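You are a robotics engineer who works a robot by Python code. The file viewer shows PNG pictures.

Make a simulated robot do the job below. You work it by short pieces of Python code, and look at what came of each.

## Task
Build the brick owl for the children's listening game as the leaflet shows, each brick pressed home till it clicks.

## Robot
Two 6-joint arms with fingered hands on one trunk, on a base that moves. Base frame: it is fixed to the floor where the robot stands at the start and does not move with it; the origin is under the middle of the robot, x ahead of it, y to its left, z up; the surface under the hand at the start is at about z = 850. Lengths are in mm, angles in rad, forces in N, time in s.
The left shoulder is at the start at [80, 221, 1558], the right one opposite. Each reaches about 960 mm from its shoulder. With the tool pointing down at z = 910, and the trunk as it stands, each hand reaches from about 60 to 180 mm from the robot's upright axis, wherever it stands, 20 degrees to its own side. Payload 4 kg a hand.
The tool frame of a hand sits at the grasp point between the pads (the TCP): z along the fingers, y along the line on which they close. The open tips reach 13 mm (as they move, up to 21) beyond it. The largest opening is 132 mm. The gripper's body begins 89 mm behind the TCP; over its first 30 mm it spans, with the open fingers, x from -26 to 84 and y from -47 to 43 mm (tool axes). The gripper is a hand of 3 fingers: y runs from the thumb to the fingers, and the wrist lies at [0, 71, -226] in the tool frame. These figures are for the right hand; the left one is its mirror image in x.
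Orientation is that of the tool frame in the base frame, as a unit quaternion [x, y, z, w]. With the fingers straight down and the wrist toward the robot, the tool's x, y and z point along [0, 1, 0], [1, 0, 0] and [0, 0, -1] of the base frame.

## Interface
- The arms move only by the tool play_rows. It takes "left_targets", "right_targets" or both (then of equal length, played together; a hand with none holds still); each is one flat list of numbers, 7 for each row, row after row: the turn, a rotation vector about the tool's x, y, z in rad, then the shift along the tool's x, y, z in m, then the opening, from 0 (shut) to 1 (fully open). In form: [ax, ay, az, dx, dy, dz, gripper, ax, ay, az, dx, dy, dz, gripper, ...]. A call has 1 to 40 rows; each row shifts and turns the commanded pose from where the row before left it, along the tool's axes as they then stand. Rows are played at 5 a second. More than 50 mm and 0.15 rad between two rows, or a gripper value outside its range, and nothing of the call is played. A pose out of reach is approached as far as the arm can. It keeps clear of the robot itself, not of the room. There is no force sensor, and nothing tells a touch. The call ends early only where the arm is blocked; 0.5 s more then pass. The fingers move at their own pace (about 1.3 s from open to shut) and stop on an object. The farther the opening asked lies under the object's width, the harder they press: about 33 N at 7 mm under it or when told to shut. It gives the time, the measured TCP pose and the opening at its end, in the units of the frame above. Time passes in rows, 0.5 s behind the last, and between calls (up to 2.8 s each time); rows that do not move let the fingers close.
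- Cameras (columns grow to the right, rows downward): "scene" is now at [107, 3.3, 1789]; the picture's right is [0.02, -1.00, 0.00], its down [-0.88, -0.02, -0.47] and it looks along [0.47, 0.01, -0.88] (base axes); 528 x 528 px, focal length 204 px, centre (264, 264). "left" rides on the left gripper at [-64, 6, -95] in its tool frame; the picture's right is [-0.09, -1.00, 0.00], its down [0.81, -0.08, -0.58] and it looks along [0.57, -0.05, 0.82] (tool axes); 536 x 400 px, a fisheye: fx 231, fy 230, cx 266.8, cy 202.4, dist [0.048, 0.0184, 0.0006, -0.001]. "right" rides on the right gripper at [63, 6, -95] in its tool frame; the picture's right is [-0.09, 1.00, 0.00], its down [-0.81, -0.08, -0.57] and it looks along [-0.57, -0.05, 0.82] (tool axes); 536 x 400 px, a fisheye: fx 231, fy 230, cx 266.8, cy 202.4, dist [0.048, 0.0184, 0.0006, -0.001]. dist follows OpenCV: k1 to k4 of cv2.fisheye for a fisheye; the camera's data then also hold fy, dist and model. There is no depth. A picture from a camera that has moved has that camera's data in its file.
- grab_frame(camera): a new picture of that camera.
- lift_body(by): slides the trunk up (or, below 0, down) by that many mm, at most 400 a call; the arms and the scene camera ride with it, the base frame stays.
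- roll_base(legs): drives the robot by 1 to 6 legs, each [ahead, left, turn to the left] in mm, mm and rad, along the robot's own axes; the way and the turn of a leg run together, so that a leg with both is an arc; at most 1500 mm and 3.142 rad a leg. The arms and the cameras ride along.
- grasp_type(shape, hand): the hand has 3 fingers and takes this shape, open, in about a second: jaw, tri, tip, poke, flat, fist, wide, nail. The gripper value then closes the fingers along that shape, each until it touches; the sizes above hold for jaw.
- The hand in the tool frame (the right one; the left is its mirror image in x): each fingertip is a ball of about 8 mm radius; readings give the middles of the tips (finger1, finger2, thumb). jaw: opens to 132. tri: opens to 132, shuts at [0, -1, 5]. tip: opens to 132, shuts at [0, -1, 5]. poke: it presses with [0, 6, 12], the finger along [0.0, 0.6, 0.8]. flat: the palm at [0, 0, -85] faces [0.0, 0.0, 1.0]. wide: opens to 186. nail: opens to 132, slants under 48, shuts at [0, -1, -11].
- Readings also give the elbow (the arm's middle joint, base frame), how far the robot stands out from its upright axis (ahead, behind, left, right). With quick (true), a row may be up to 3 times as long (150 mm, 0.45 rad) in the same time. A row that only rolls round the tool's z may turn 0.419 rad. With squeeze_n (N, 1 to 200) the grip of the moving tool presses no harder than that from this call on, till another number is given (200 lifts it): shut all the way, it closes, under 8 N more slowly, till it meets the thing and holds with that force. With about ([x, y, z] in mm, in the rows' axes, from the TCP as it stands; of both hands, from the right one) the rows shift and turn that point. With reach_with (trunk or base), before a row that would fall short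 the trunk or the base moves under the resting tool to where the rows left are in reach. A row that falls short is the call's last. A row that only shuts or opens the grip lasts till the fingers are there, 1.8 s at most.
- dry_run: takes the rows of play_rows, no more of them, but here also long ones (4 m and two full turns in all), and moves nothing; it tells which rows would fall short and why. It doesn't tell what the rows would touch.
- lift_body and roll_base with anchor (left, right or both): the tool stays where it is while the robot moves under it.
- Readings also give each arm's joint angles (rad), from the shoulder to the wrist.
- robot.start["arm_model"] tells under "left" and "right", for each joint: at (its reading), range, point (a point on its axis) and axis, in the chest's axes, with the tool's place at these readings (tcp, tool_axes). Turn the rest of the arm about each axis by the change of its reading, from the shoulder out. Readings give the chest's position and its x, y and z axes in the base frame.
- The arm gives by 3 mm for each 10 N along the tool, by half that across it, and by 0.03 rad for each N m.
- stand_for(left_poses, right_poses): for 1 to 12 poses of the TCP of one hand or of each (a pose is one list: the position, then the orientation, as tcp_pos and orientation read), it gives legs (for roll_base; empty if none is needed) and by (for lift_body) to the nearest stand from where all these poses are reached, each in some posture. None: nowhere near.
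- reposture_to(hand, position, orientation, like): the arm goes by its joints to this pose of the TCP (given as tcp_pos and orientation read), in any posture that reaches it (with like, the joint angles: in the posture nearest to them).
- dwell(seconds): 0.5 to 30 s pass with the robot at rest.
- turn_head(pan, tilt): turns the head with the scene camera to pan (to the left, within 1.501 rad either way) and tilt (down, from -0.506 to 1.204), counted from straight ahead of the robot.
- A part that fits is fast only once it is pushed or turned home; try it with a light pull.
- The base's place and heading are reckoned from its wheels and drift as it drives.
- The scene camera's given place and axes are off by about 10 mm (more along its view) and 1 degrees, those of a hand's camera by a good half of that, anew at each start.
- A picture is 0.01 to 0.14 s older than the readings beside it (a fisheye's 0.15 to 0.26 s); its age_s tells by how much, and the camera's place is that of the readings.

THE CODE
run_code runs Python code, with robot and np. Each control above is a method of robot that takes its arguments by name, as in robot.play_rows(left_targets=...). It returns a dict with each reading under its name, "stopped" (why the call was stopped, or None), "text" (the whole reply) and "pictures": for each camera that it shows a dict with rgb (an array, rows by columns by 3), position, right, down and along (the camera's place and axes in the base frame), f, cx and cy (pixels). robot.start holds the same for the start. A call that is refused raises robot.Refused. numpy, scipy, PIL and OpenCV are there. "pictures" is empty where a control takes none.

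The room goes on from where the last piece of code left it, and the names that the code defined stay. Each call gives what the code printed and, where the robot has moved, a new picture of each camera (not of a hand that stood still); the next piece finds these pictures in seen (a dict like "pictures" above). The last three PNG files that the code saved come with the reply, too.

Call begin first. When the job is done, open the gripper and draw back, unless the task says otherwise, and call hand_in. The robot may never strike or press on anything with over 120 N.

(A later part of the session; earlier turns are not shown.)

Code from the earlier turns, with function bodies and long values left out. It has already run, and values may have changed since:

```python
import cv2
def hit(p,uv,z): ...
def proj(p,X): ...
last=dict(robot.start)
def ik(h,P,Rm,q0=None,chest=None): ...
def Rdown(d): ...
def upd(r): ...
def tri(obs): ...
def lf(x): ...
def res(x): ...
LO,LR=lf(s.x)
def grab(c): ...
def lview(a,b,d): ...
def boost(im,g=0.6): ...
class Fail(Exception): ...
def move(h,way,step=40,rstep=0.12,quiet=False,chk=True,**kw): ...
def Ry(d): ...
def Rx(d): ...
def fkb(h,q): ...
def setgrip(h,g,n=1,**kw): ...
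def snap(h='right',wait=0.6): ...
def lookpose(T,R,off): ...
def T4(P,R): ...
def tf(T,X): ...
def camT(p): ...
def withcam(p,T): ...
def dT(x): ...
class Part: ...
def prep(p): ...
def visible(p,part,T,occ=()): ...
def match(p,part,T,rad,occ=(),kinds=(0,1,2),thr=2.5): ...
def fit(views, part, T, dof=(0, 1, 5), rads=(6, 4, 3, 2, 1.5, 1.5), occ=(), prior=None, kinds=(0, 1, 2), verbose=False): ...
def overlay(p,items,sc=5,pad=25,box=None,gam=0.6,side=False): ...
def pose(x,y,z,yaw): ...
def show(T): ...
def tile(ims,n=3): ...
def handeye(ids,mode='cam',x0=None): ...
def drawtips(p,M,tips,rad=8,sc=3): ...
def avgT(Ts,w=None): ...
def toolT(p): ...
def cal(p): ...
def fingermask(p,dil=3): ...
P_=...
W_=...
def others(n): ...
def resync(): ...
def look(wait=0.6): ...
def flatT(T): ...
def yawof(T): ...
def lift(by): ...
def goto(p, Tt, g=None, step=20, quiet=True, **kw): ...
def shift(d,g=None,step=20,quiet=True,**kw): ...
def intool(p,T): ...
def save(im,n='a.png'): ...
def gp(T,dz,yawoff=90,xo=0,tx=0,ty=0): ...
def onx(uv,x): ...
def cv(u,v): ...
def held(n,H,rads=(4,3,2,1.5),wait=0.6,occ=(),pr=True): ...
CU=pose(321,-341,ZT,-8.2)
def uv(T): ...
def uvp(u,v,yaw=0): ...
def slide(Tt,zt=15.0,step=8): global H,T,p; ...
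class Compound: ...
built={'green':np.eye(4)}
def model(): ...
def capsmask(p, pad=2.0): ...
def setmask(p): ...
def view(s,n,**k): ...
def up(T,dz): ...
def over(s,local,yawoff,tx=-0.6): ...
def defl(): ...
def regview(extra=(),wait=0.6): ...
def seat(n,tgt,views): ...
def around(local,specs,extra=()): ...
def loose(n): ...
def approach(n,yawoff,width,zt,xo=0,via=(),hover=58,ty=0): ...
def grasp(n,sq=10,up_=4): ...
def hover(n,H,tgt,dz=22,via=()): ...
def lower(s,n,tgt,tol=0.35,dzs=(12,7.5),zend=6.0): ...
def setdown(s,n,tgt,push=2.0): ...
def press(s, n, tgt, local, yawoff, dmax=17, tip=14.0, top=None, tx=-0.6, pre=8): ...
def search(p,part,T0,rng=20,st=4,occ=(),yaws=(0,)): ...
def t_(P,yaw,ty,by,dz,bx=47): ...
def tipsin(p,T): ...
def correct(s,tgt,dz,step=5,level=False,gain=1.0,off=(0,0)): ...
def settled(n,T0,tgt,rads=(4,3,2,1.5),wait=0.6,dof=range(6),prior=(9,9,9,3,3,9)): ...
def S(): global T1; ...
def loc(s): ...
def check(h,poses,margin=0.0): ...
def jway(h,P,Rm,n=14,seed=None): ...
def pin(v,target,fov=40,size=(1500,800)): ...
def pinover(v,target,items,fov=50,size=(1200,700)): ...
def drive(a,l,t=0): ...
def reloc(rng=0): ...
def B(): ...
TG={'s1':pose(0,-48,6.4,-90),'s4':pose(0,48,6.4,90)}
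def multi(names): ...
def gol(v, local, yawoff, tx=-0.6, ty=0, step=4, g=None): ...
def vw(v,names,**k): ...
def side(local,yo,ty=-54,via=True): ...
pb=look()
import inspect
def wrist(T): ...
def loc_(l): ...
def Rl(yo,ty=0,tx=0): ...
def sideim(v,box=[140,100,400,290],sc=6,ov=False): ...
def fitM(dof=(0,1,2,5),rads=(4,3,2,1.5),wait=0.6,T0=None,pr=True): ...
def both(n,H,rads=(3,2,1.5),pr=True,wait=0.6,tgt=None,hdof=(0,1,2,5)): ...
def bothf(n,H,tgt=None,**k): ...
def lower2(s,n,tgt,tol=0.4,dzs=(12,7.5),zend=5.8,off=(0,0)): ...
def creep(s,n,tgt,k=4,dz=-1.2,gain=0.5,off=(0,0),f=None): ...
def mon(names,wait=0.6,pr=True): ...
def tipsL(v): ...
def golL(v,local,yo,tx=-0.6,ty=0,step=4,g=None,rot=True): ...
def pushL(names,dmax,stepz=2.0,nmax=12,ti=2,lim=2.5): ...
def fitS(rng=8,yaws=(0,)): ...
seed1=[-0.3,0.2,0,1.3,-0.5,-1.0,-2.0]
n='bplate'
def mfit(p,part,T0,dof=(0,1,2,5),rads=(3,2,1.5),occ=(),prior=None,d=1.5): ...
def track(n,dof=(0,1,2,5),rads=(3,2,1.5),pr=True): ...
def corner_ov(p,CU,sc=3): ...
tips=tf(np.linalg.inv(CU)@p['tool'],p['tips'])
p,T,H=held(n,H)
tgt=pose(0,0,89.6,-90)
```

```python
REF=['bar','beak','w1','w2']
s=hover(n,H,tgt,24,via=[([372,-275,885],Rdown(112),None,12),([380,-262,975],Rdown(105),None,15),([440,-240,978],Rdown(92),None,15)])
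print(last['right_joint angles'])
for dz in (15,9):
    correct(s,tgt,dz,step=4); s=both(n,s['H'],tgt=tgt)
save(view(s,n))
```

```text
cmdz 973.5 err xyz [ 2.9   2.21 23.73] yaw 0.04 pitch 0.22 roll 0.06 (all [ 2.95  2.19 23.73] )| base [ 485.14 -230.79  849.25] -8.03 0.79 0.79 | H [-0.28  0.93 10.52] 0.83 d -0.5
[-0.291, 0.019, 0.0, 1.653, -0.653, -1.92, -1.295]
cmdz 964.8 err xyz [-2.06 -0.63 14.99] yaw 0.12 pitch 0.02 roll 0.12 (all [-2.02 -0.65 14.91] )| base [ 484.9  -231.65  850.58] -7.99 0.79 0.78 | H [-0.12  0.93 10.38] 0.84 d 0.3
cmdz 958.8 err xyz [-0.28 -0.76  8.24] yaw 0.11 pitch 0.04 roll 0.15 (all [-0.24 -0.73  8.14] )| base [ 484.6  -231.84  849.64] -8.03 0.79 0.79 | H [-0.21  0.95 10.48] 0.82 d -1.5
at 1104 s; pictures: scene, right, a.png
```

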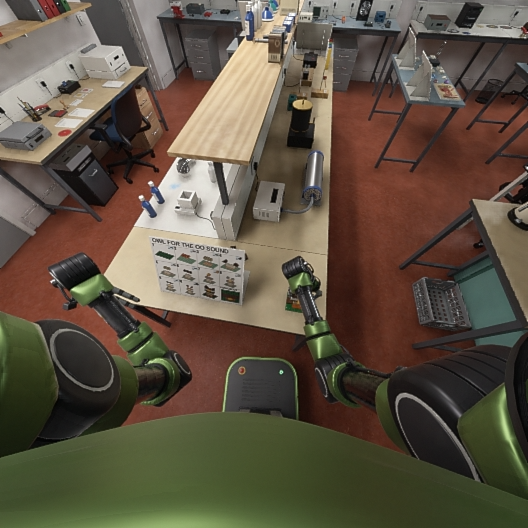

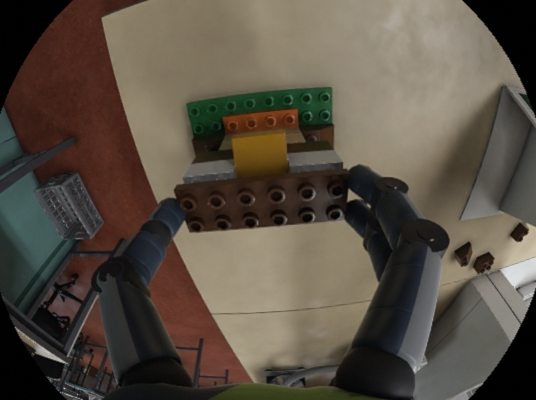

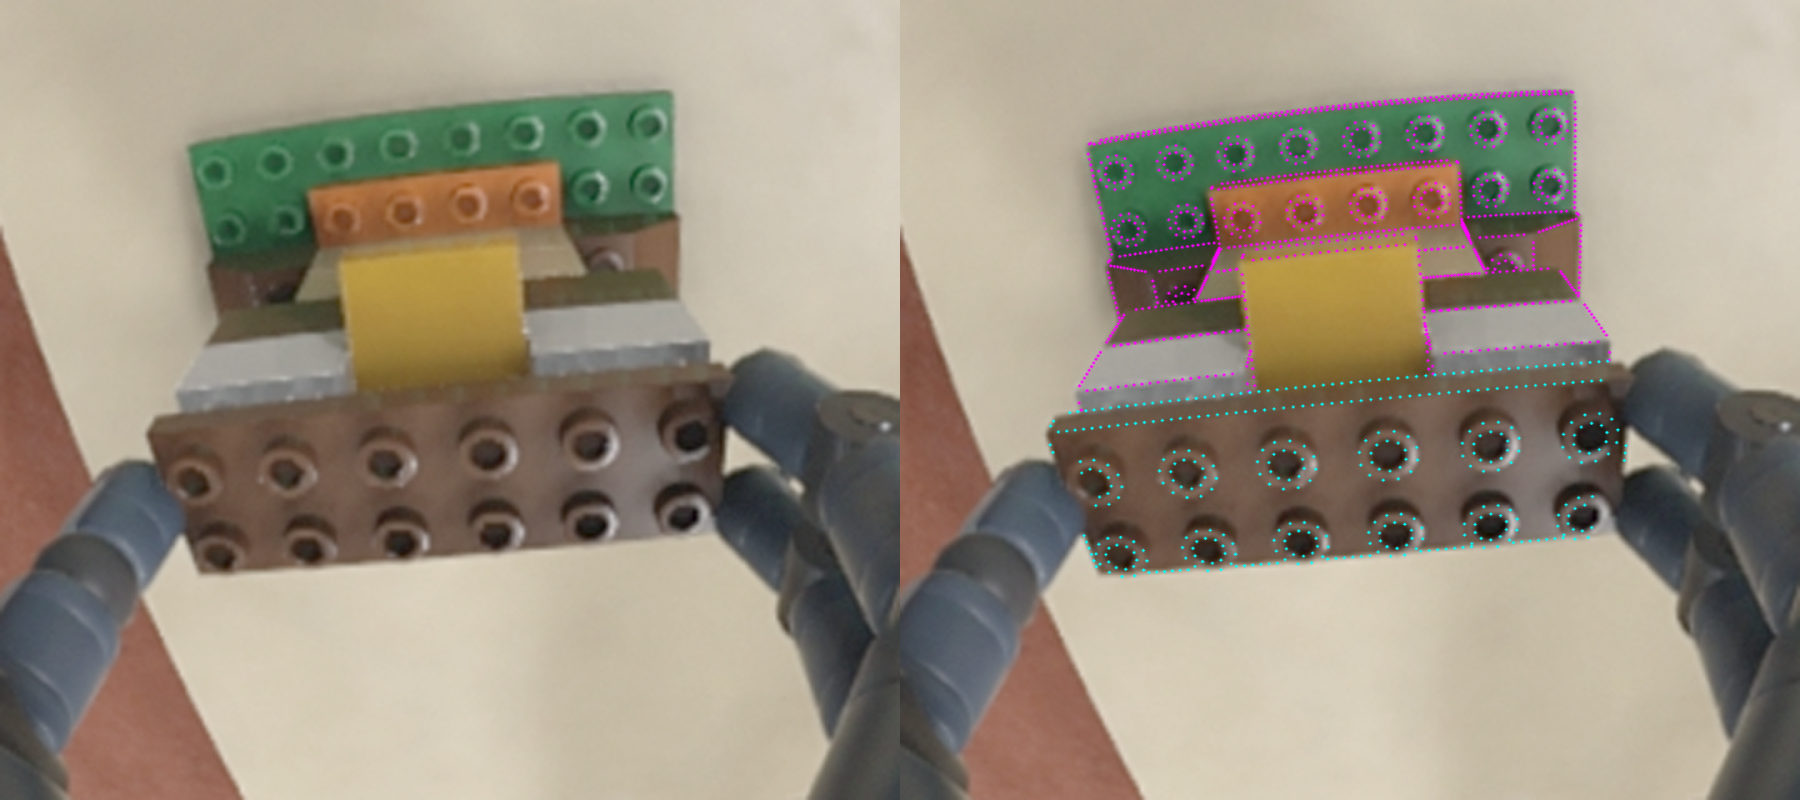

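```python
s=lower2(s,n,tgt,tol=0.45,dzs=(),zend=5.8,off=(0.2,0))
s=creep(s,n,tgt,3,dz=-1.1,off=(0.2,0),f=both)
save(view(s,n))
```

```text
cmdz 956.4 err xyz [0.7  0.2  6.55] yaw 0.00 pitch 0.04 roll 0.07 (all [0.72 0.14 6.54] )| base [ 484.48 -232.56  850.22] -8.02 0.81 0.83 | H [-0.24  0.93 10.48] 0.84 d 0.5
cmdz 955.6 err xyz [0.54 0.12 5.48] yaw -0.02 pitch 0.04 roll 0.09 (all [0.59 0.09 5.37] )| base [ 485.42 -232.06  850.95] -8.04 0.81 0.82 | H [-0.22  0.91 10.48] 0.81 d 0.6
cmdz 954.5 err xyz [0.47 0.78 4.12] yaw 0.01 pitch 0.03 roll 0.08 (all [0.55 0.8  3.95] )| base [ 485.56 -231.41  850.72] -8.00 0.81 0.83 | H [-0.2   0.94 10.4 ] 0.85 d -0.7
cmdz 953.4 err xyz [ 0.15 -0.01  3.53] yaw -0.26 pitch 0.04 roll 0.05 (all [ 0.18 -0.03  3.45] )| base [ 485.44 -232.17  849.48] -7.69 0.83 0.87 | H [-0.15  0.96 10.28] 0.83 d -1.1
cmdz 952.3 err xyz [-0.04 -0.01  3.84] yaw -0.05 pitch -0.01 roll 0.10 (all [ 0.06 -0.02  3.62] )| base [ 485.64 -231.57  850.26] -7.75 0.83 0.86 | H [-0.09  1.08  9.55] 0.83 d -0.1
at 1109 s; pictures: scene, right, a.png
```

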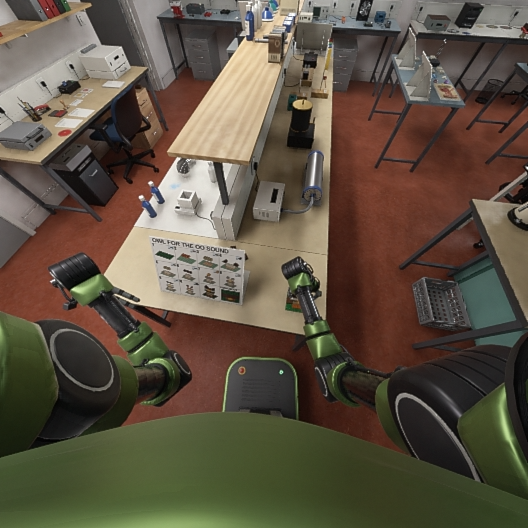

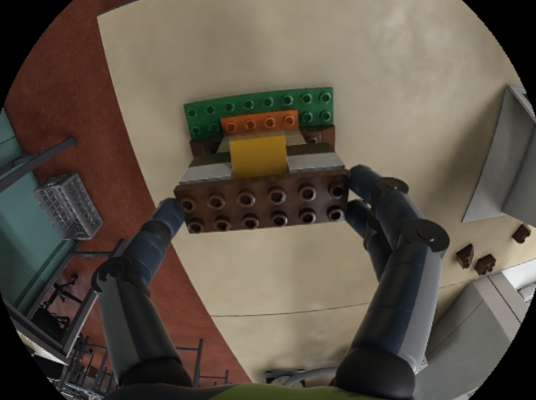

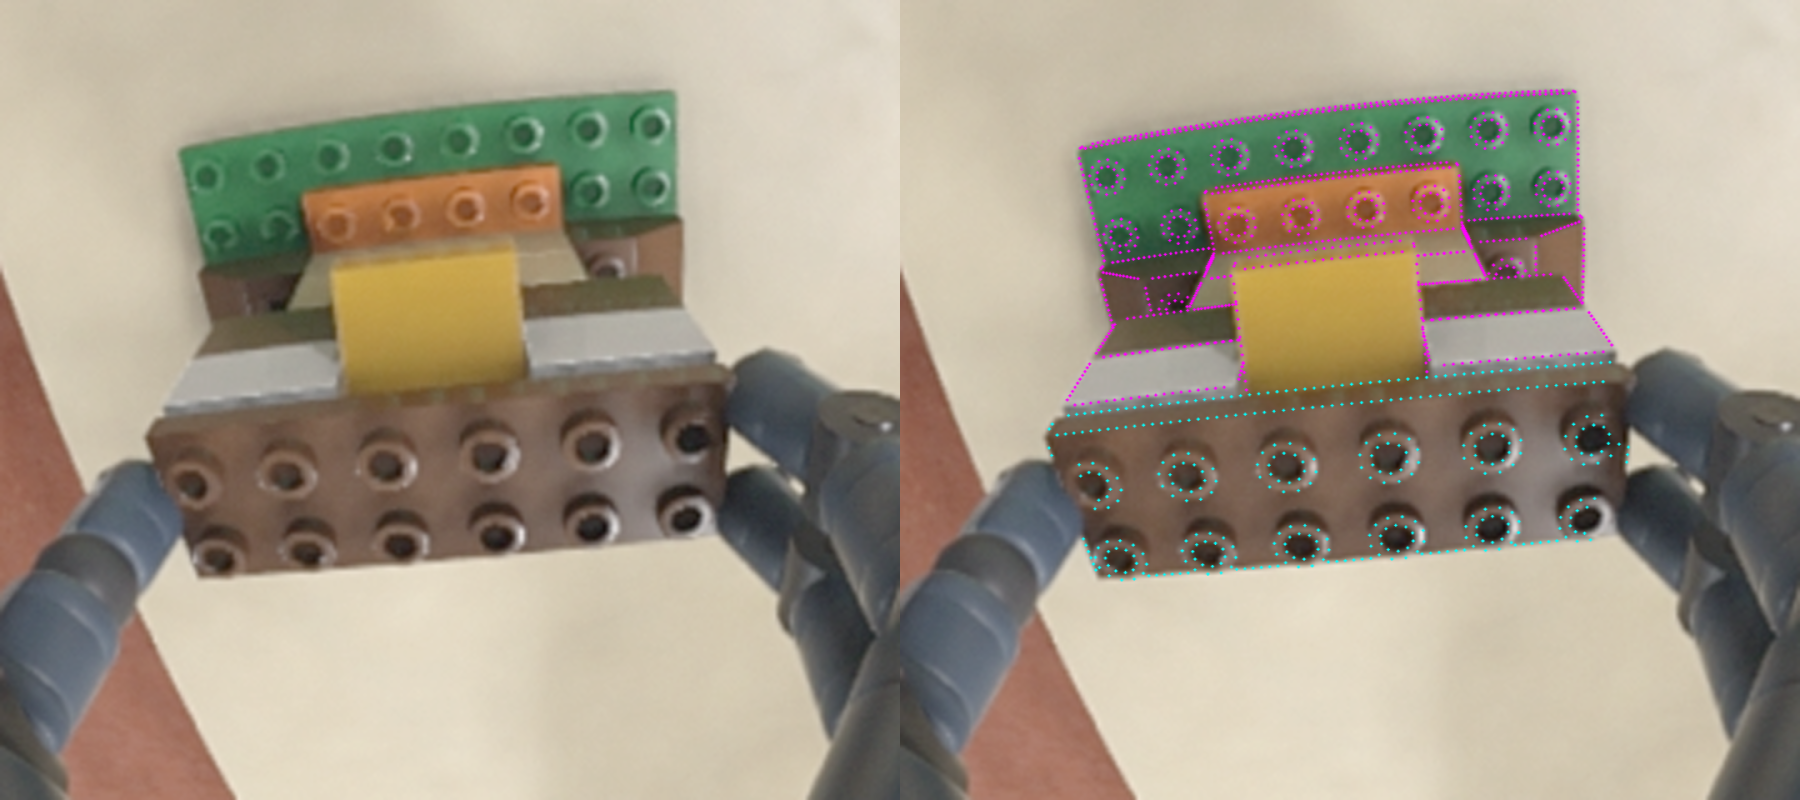

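```python
shift([0,0,0.7],step=1)
setgrip('right',108/132,squeeze_n=200)
TG['bplate']=tgt; cur={'bplate':s['rel']}; v=mon(['bplate'])
golL(v,[0,0,133],90,step=6); v=mon(['bplate'])
setgrip('right',45/132,n=4); v=mon(['bplate'])
def centre(names,xy,z,yo=90,tol=0.6,**k):
    v=mon(names); golL(v,[*xy,z+4],yo,**k); v=mon(names)
    golL(v,[*xy,z],yo,rot=False); v=mon(names)
    for _ in range(4):
        e=np.array(xy)-v['L'][:2,3]
        if np.abs(e).max()<tol: break
        shift(W_['green'][:3,:3]@np.r_[0.7*e,0],step=2); v=mon(names)
    print('   tips',tipsL(v).round(1).tolist()); return v
v=centre(['bplate'],(0.2,0),119.5)
save(vw(v,['bplate'],side=True))
```

```text
d -0.9 tcp [ -0.1   -0.77 102.57] w 106.9 base [ 485.57 -231.85] 0.83  | bplate -x 3.87 +x 3.48 -y 3.60 +y 3.76 (0.80)
d 0.1 tcp [  0.57  -0.23 133.26] w 106.9 base [ 484.78 -231.94] 0.78  | bplate -x 3.71 +x 3.41 -y 3.67 +y 3.44 (0.86)
d 0.1 tcp [  0.43  -0.36 133.29] w 44.6 base [ 484.85 -231.91] 0.78  | bplate -x 3.76 +x 3.35 -y 3.62 +y 3.50 (0.83)
d 0.1 tcp [  0.42  -0.38 133.26] w 44.6 base [ 484.83 -231.91] 0.78  | bplate -x 3.71 +x 3.33 -y 3.58 +y 3.45 (0.85)
d -0.9 tcp [  0.01  -0.04 123.6 ] w 44.6 base [ 485.99 -232.3 ] 0.8  | bplate -x 3.79 +x 3.24 -y 3.60 +y 3.43 (0.86)
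d -0.4 tcp [ -0.14  -0.05 119.55] w 44.6 base [ 485.11 -231.26] 0.79  | bplate -x 3.97 +x 3.21 -y 3.70 +y 3.48 (0.81)
   tips [[-11.6, 29.9, 115.3], [11.6, 31.7, 114.9], [0.2, -30.6, 115.4]]
at 1120 s; pictures: scene, right, a.png
```

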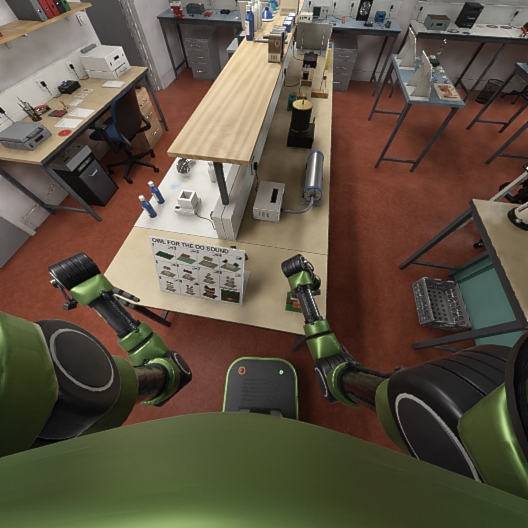

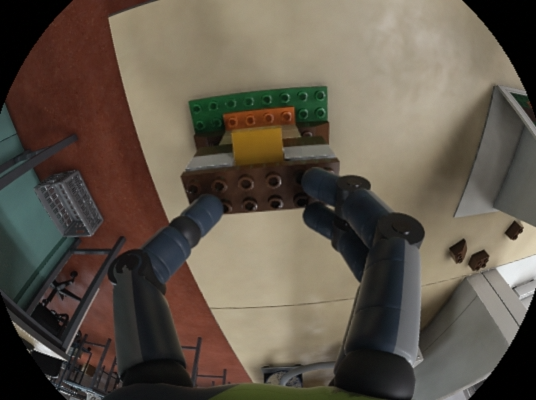

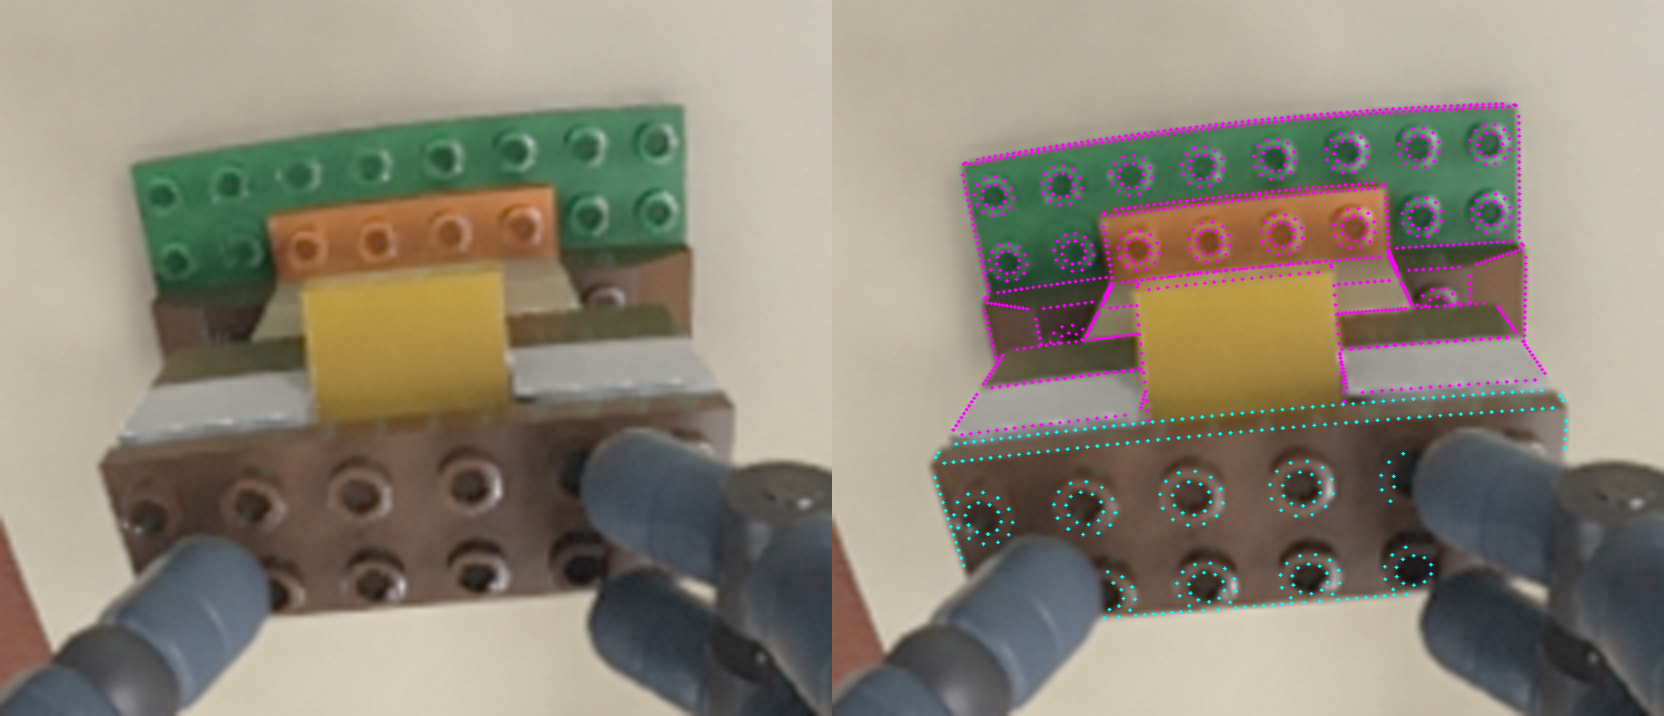

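```python
shift([0,0,-3.5],step=1.2); v=mon(['bplate']); print('   tips',tipsL(v).round(1).tolist())
if abs(v['L'][0,3])<1.8:
    v=pushL(['bplate'],19.0,stepz=2.6,lim=3.5,nmax=14)
save(vw(v,['bplate'],side=True))
```

```text
d -0.3 tcp [ -0.09   0.35 115.46] w 44.6 base [ 485.73 -232.85] 0.82  | bplate -x 3.94 +x 3.30 -y 3.74 +y 3.49 (0.82)
   tips [[-11.6, 30.3, 111.2], [11.6, 32.1, 110.8], [0.2, -30.2, 111.3]]
d -0.4 tcp [ -0.15   0.23 115.53] w 44.7 base [ 485.66 -232.88] 0.8  | bplate -x 4.04 +x 3.34 -y 3.79 +y 3.59 (0.81)
d 0.5 tcp [ -0.03   0.64 114.47] w 44.4 base [ 485.95 -231.33] 0.81  | bplate -x 3.30 +x 3.25 -y 3.58 +y 2.97 (0.83)
      tips [[-11.5, 30.6, 110.2], [12.3, 30.7, 109.9], [0.3, -29.9, 110.2]]
d 2.7 tcp [ -0.07   0.9  114.22] w 45.1 base [ 486.04 -231.22] 0.81  | bplate -x 2.86 +x 2.96 -y 3.06 +y 2.76 (0.78)
      tips [[-11.5, 30.9, 109.9], [12.3, 31.0, 109.6], [0.4, -31.2, 109.6]]
d 5.8 tcp [  0.     0.64 113.94] w 45.0 base [ 485.15 -231.41] 0.8  | bplate -x 2.86 +x 2.87 -y 3.04 +y 2.69 (0.77)
      tips [[-11.4, 30.6, 109.6], [12.4, 30.7, 109.3], [-0.5, -30.1, 109.0]]
d 8.2 tcp [  0.07   0.43 113.57] w 44.6 base [ 485.15 -231.42] 0.79  | bplate -x 2.59 +x 2.52 -y 2.75 +y 2.36 (0.79)
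      tips [[-11.3, 30.4, 109.2], [12.5, 30.5, 109.0], [-0.4, -30.3, 108.6]]
d 7.9 tcp [ -0.23   0.47 111.52] w 44.2 base [ 485.65 -232.47] 0.78  | bplate -x 0.50 +x -0.24 -y 0.15 +y 0.11 (0.79)
      tips [[-11.7, 30.4, 107.2], [12.1, 30.6, 107.0], [-0.7, -30.3, 106.5]]
d 10.2 tcp [ -0.21   0.41 110.81] w 43.8 base [ 486.12 -232.84] 0.76  | bplate -x -0.56 +x -0.22 -y -0.24 +y -0.54 (0.72)
      tips [[-11.9, 31.6, 106.3], [11.8, 31.5, 106.2], [-0.7, -30.3, 106.0]]
d 12.5 tcp [ -0.22   0.55 110.65] w 45.2 base [ 485.85 -231.95] 0.79  | bplate -x -0.31 +x -0.51 -y -0.32 +y -0.50 (0.78)
      tips [[-11.8, 30.2, 105.9], [11.9, 30.7, 105.7], [-0.6, -30.2, 105.8]]
d 15.2 tcp [ -0.2    0.62 110.7 ] w 44.6 base [ 485.83 -231.86] 0.79  | bplate -x -0.32 +x -0.44 -y -0.30 +y -0.46 (0.77)
      tips [[-11.8, 30.3, 105.9], [11.9, 30.8, 105.7], [-0.6, -30.1, 105.9]]
d 17.7 tcp [ -0.24   0.72 110.69] w 44.9 base [ 485.94 -231.81] 0.81  | bplate -x -0.23 +x -0.43 -y -0.26 +y -0.40 (0.79)
      tips [[-11.8, 30.4, 105.9], [11.9, 30.9, 105.7], [-0.5, -32.1, 107.0]]
d 19.0 tcp [ -0.18   0.54 110.68] w 44.3 base [ 485.83 -231.69] 0.8  | bplate -x -0.27 +x -0.51 -y -0.29 +y -0.49 (0.77)
      tips [[-11.8, 30.2, 105.9], [11.9, 30.7, 105.7], [0.2, -29.9, 105.4]]
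at 1137 s; pictures: scene, right, left, a.png
```

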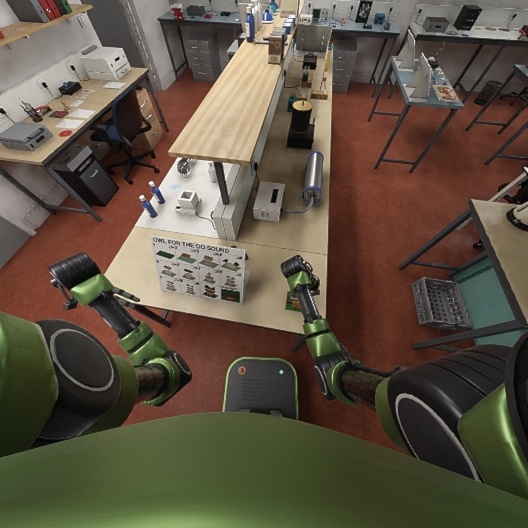

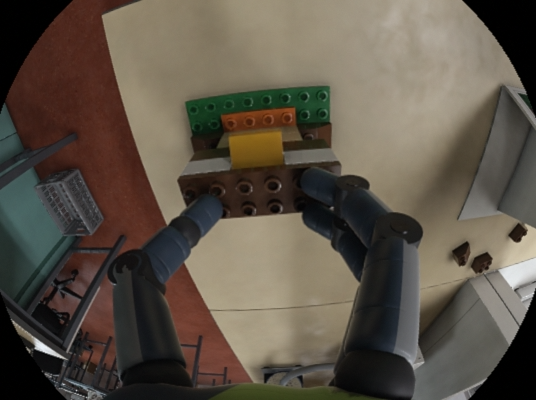

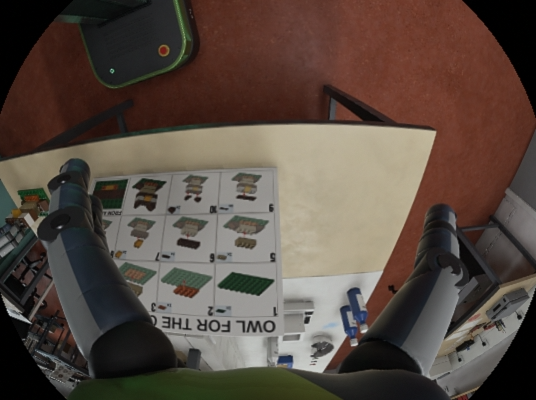

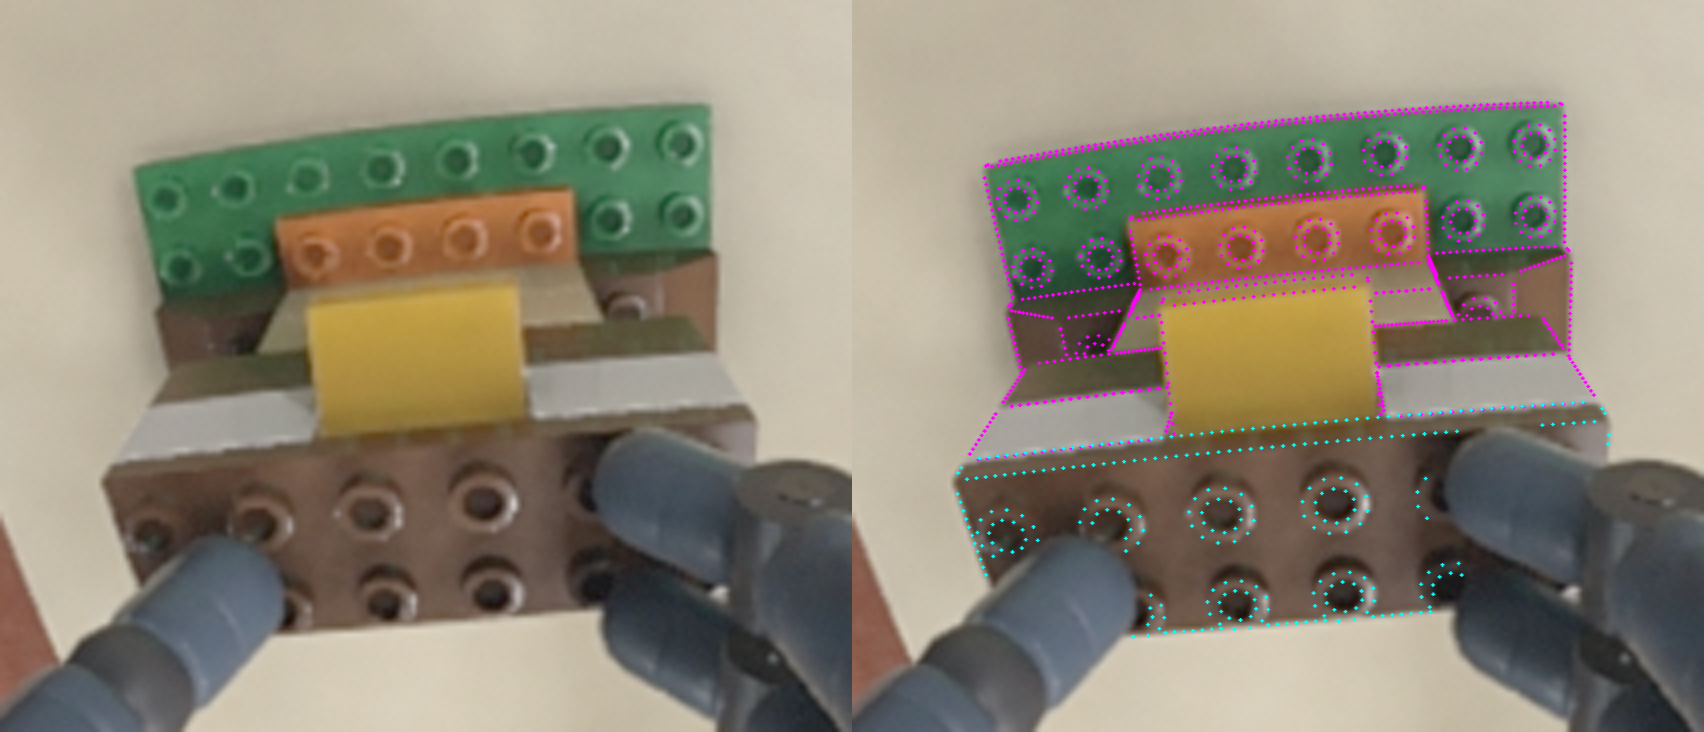

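```python
shift([0,0,defl()-3],step=2)
shift([0,0,8],step=0.7); v=mon(['bplate'])
shift([0,0,18],step=4); v=mon(['bplate'])
built['bplate']=tgt; cur={}
move('right',[(loc_([20,0,150]),Rl(110,-10)),([600,-200,1030],Rdown(150)@Ry(-10),1.0),([690,-120,1050],Rdown(180)@Ry(-15))],step=25,rstep=0.1)
lift(-70)
ch=np.array(last['chest position'])
for P,yw,ty in (([740,-20,950],190,-25),([745,40,950],200,-25),([745,100,950],200,-25)):
    R=Rdown(yw)@Ry(ty); print(ik('right',P,R,seed1),wrist(T4(P,R)))
p=look(); save(cv2.resize(boost(p['rgb'],0.8),None,fx=3,fy=3,interpolation=cv2.INTER_CUBIC))
```

```text
d -1.7 tcp [ -0.46   1.32 113.63] w 44.9 base [ 484.71 -233.43] 0.78  | bplate -x -0.25 +x -0.34 -y -0.18 +y -0.41 (0.79)
d -2.2 tcp [ -1.33   0.47 132.75] w 44.9 base [ 485.25 -233.33] 0.78  | bplate -x -0.46 +x -0.17 -y -0.14 +y -0.50 (0.80)
right t 1149.5 pos [ 691.9 -119.7 1048.6] err [ 1.9  0.3 -1.4] rot err(deg) [0.19 0.08 0.01] w 131.1
chest [48.3, -52.9, 1509.1]
(array([-0.28,  0.6 ,  0.  ,  0.9 ,  0.33, -0.76, -3.  ]), np.float64(8.78876177705999)) [ 686.66 -126.39 1154.83]
(array([-0.38,  0.72,  0.  ,  0.7 ,  0.29, -0.69, -3.  ]), np.float64(29.508265896674907)) [ 710.95  -74.04 1154.83]
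(array([-0.46,  0.85,  0.  ,  0.46,  0.3 , -0.54, -3.  ]), np.float64(24.319405085331024)) [ 710.95  -14.04 1154.83]
at 1152 s; pictures: scene, right, left, a.png
```

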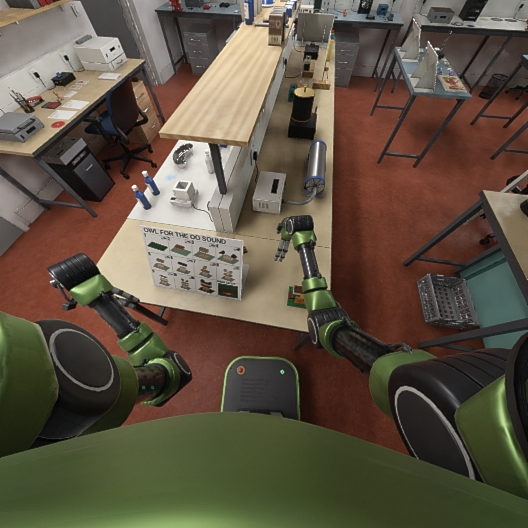

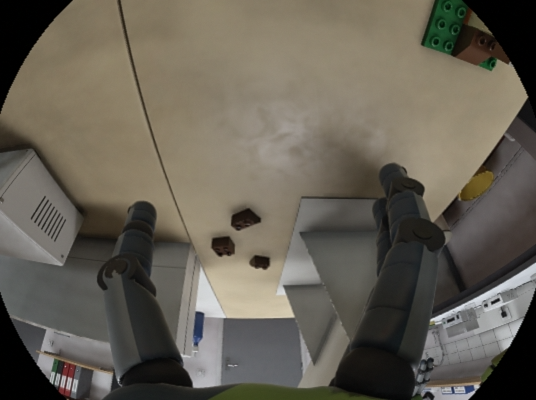

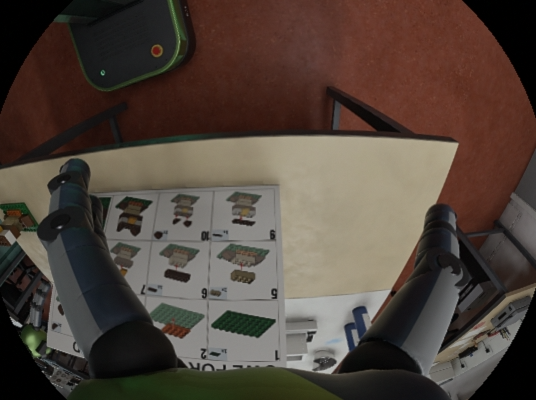

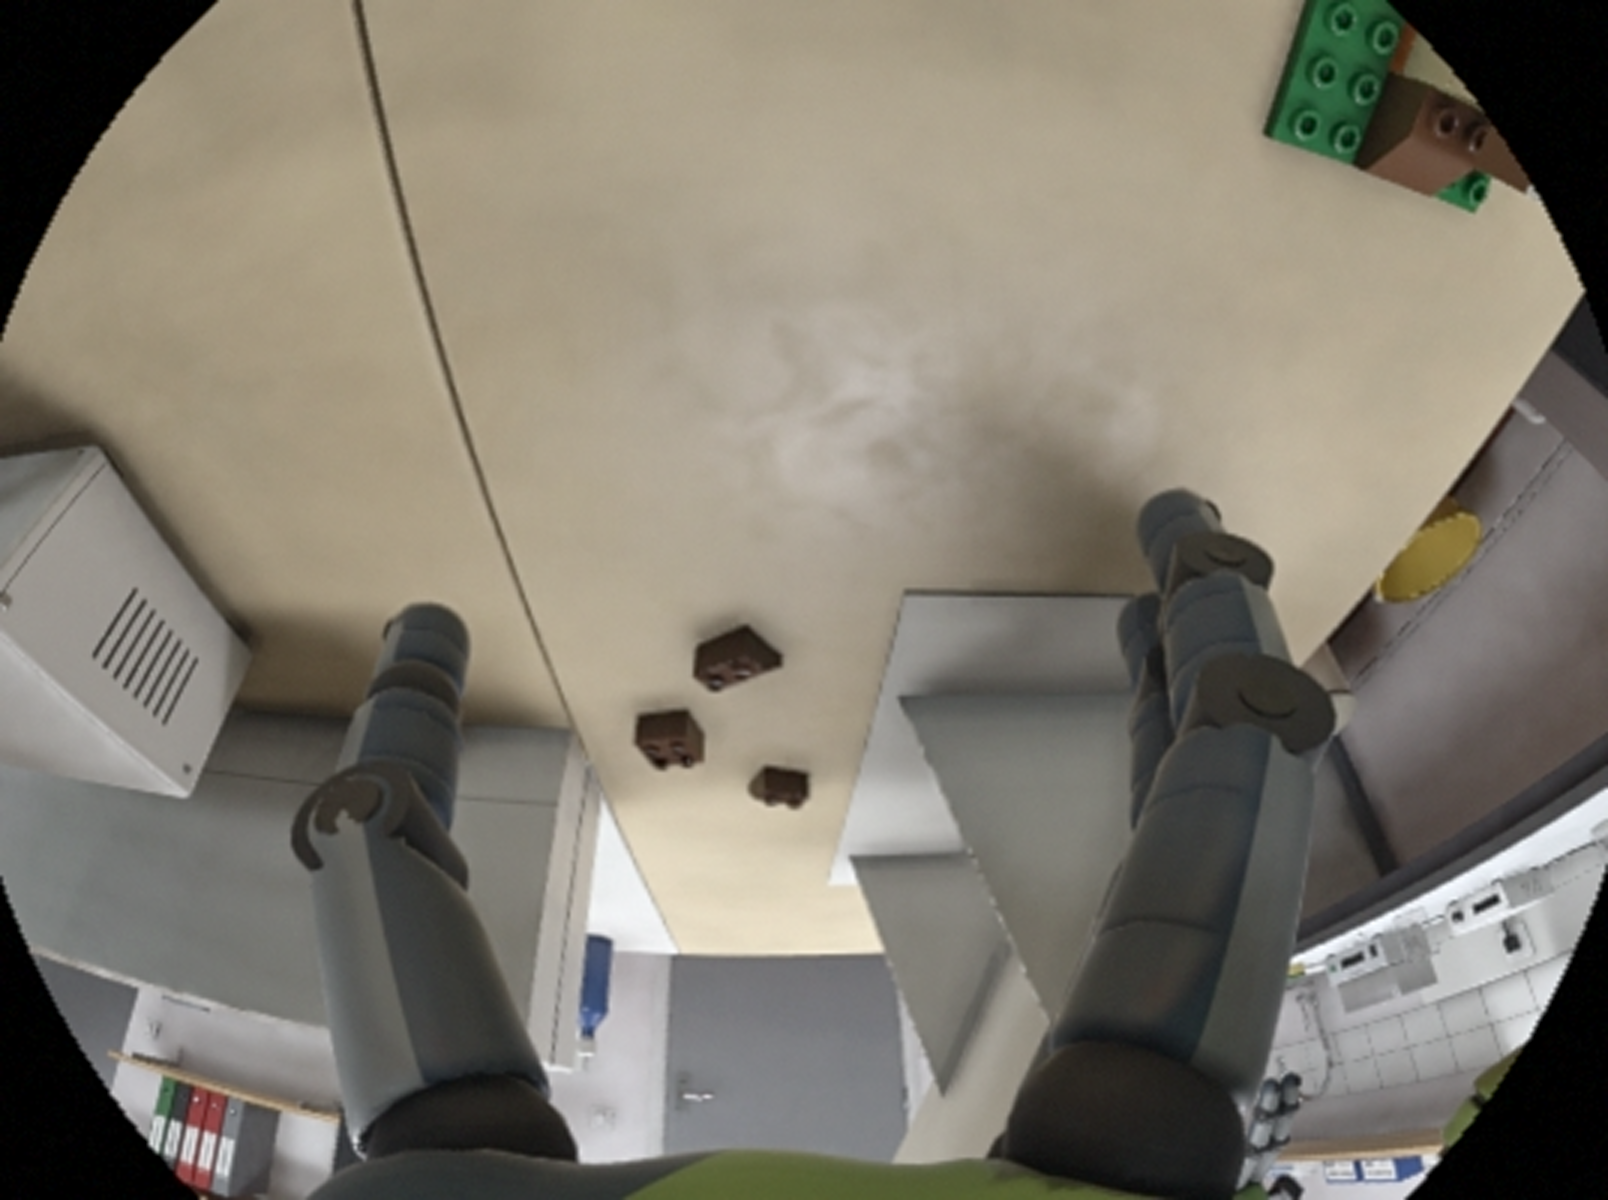

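```python
move('right',[([745,-40,945],Rdown(180)@Ry(-18),100/132),([760,10,935],Rdown(182)@Ry(-20))],step=20)
pc=look(); save(cv2.resize(boost(pc['rgb'][120:330,130:410],0.6),None,fx=6,fy=6,interpolation=cv2.INTER_CUBIC))
print(last['right_joint angles'],last['right_elbow'])
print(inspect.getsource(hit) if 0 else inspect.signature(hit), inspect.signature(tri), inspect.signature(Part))
```

```text
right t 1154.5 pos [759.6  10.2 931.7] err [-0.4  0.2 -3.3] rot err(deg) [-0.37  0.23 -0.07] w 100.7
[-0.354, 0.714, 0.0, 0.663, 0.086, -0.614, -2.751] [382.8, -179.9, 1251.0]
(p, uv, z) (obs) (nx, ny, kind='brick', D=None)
at 1155 s; pictures: scene, right, a.png
```

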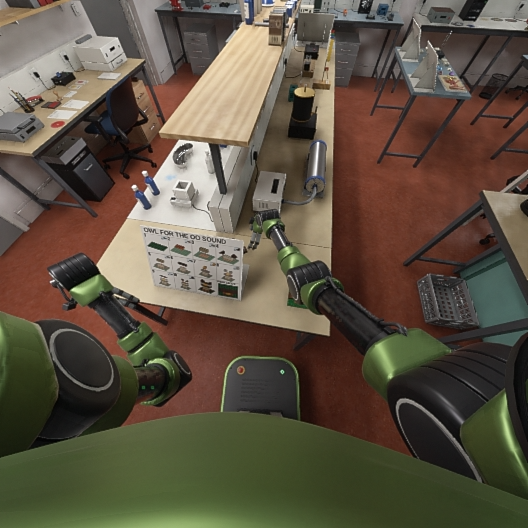

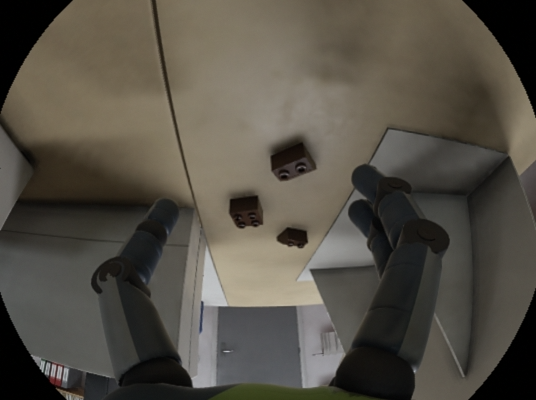

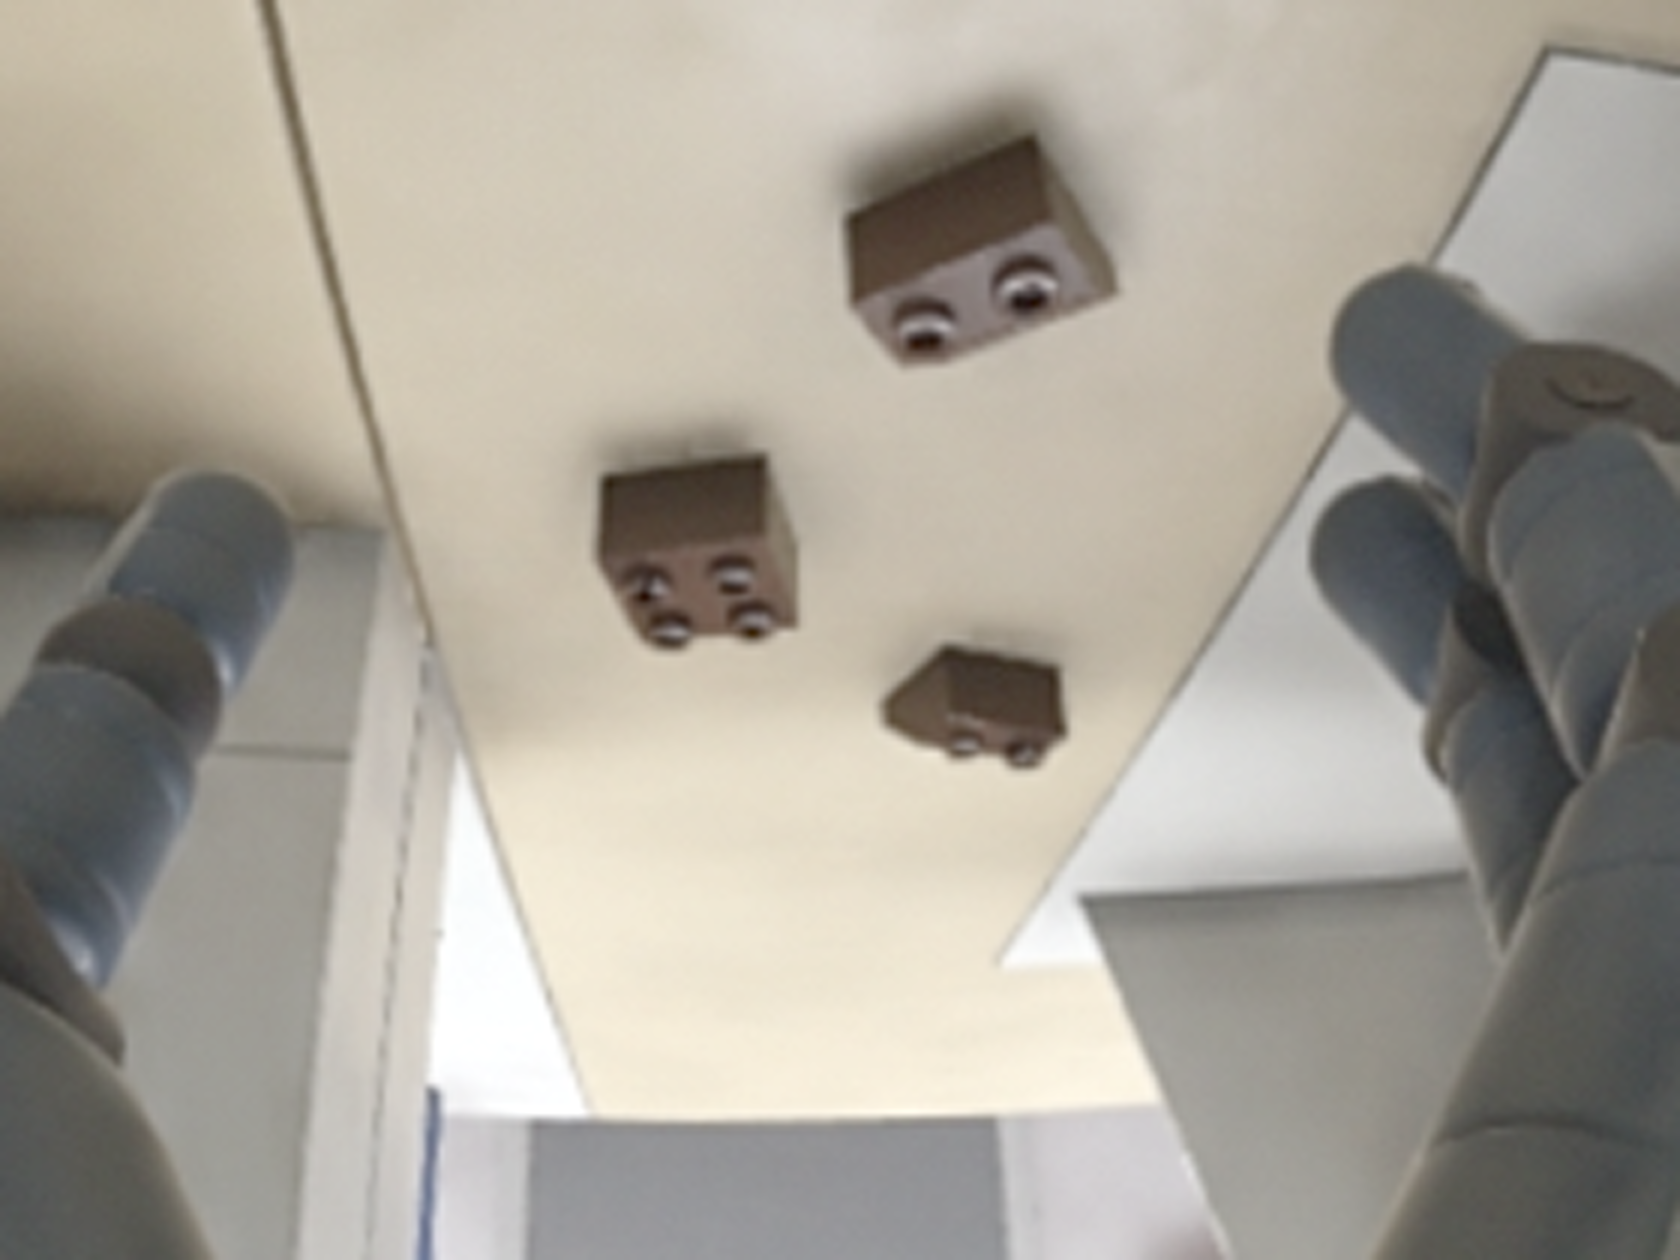

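```python
def px(u,v): return [u/6+130-0.5,v/6+120-0.5]
P_['spare']=P_['w1']
Xs=hit(pc,np.array([px(700,600)]),849.4+21); X3=hit(pc,np.array([px(995,745)]),849.4+23.7); print(Xs,X3)
for nm,uvs in dict(duct=[px(385,530),px(20,515)],foot=[px(1545,47),px(1000,965)],rib2=[px(1083,900)]).items(): print(nm,hit(pc,np.array(uvs),851))
T,inl=search(pc,P_['s2'],pose(734,56,849.4,117),rng=8,yaws=(-8,0,8)); print('s2',show(T),inl); W_['s2']=T
Xs=np.ravel(Xs); X3=np.ravel(X3)
T,inl=search(pc,P_['spare'],pose(Xs[0],Xs[1],849.4,10),rng=8,yaws=(-15,0,15)); print('spare',show(T),inl); W_['spare']=T
res=[]
for yw in (45,60,75):
    T,inl=search(pc,P_['s3'],pose(X3[0],X3[1],849.4,yw)@pose(8,0,0,0),rng=8); res.append((inl,T)); print('s3',show(T),inl)
W_['s3']=max(res,key=lambda x:x[0])[1]
save(overlay(pc,[(P_[k],W_[k]) for k in ('s2','s3','spare')],sc=9))
```

```text
[[783.93 119.82 870.4 ]] [[727.63 183.73 873.1 ]]
duct [[846.75 119.17 851.  ]
 [923.77 106.2  851.  ]]
foot [[652.29  17.92 851.  ]
 [710.86 437.24 851.  ]]
rib2 [[686.3  363.62 851.  ]]
s2 xyz [732.21  56.05 847.58] yaw 117.10 pitch 0.00 roll 0.00 0.83
spare xyz [784.5  125.54 846.59] yaw 6.17 pitch 0.00 roll 0.00 0.88
s3 xyz [729.89 210.78 843.41] yaw 61.53 pitch 0.00 roll 0.00 0.73
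s3 xyz [729.89 210.78 843.41] yaw 61.53 pitch 0.00 roll 0.00 0.73
s3 xyz [729.88 210.78 843.41] yaw 61.55 pitch 0.00 roll 0.00 0.73
at 1155 s; pictures: a.png
```

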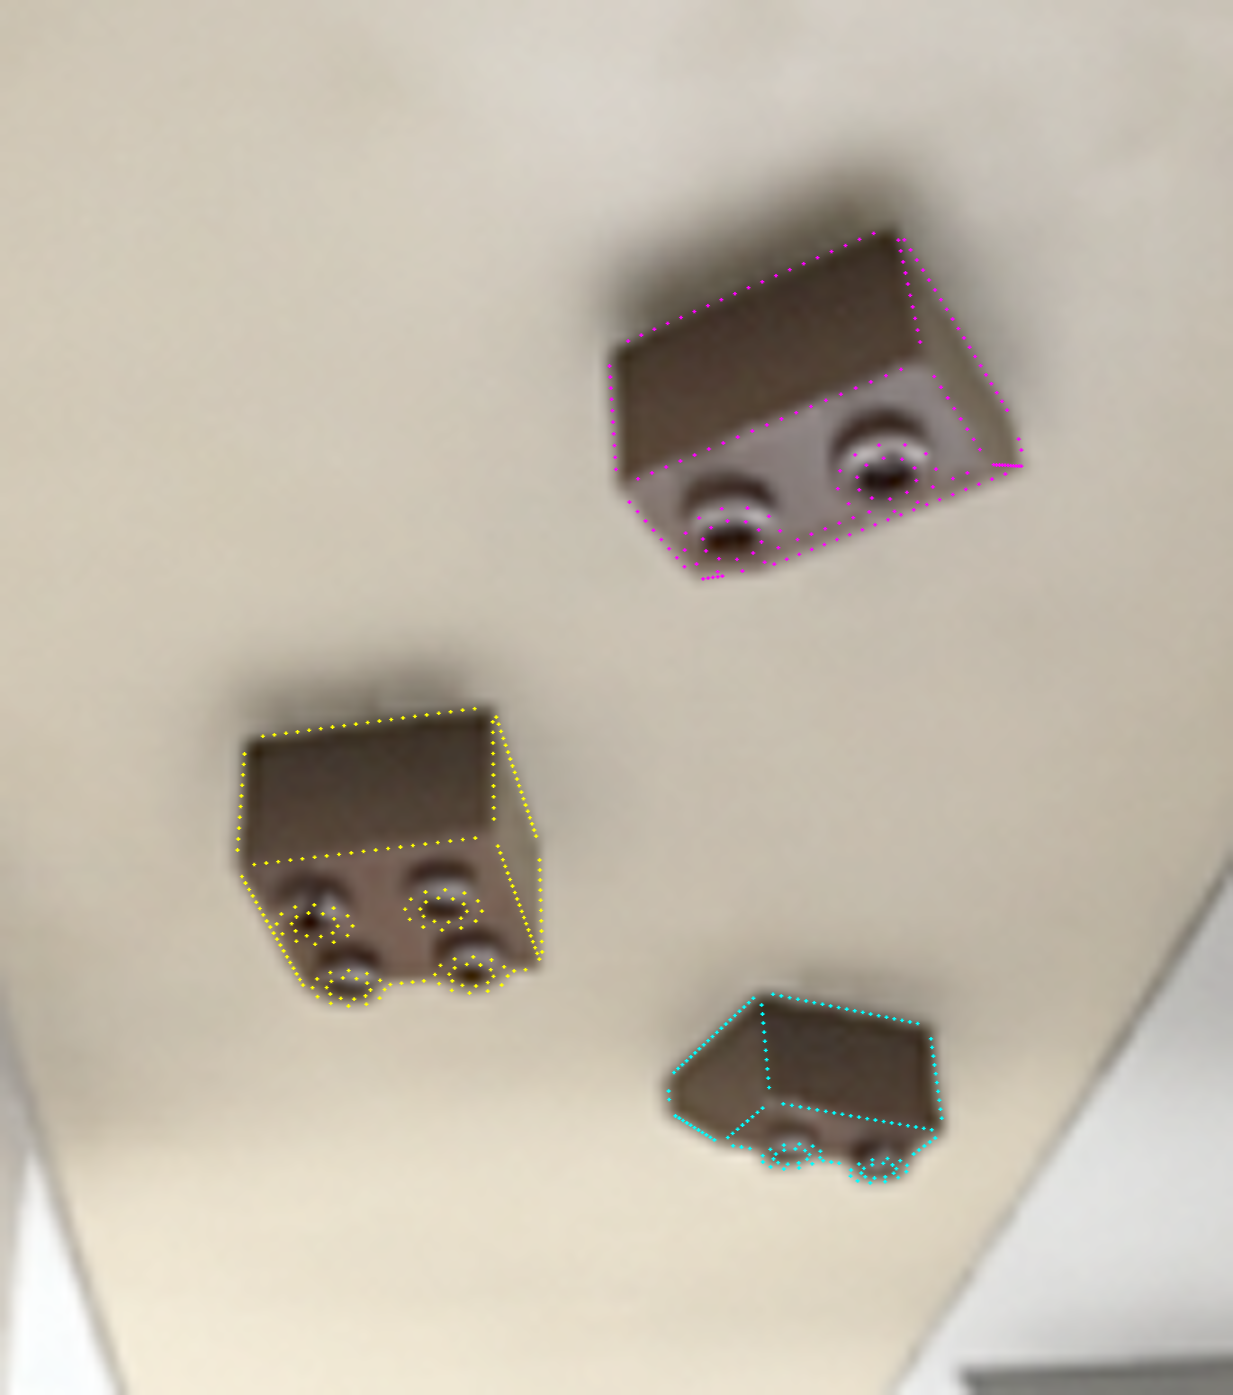

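```python
sc1=robot.grab_frame(camera='scene')['pictures']['scene']
def draw(p,lines,sc=3,g=0.8,box=None):
    im=cv2.resize(boost(p['rgb'],g),None,fx=sc,fy=sc,interpolation=cv2.INTER_CUBIC)
    for X,col in lines:
        for u_,w_ in proj(p,np.array(X,float)):
            if np.isfinite(u_) and abs(u_)<5000 and abs(w_)<5000: cv2.circle(im,(int((u_+.5)*sc),int((w_+.5)*sc)),2,col,-1)
    if box: im=im[box[1]*sc:box[3]*sc,box[0]*sc:box[2]*sc]
    return im
def seg(a,b,n=20): return np.linspace(np.array(a,float),np.array(b,float),n)
Lp=lambda a,b,d=0: LO+LR@np.array([a,b,d])
lines=[([[847,119,z] for z in range(850,1450,50)],(255,0,0)),(seg(Lp(0,297),Lp(406,297)),(0,255,255)),(seg(Lp(406,0),Lp(406,297)),(0,255,255))]
save(draw(pc,lines),'a.png'); save(draw(pb,lines),'b.png'); save(draw(sc1,lines,sc=6,box=[130,100,340,340]),'c.png')
print(Lp(0,297),Lp(406,297),Lp(406,0))
```

```text
[ 671.42  430.54 1113.29] [ 615.39   28.43 1115.43] [466.57  47.8  859.13]
at 1155 s; pictures: a.png, b.png, c.png
```

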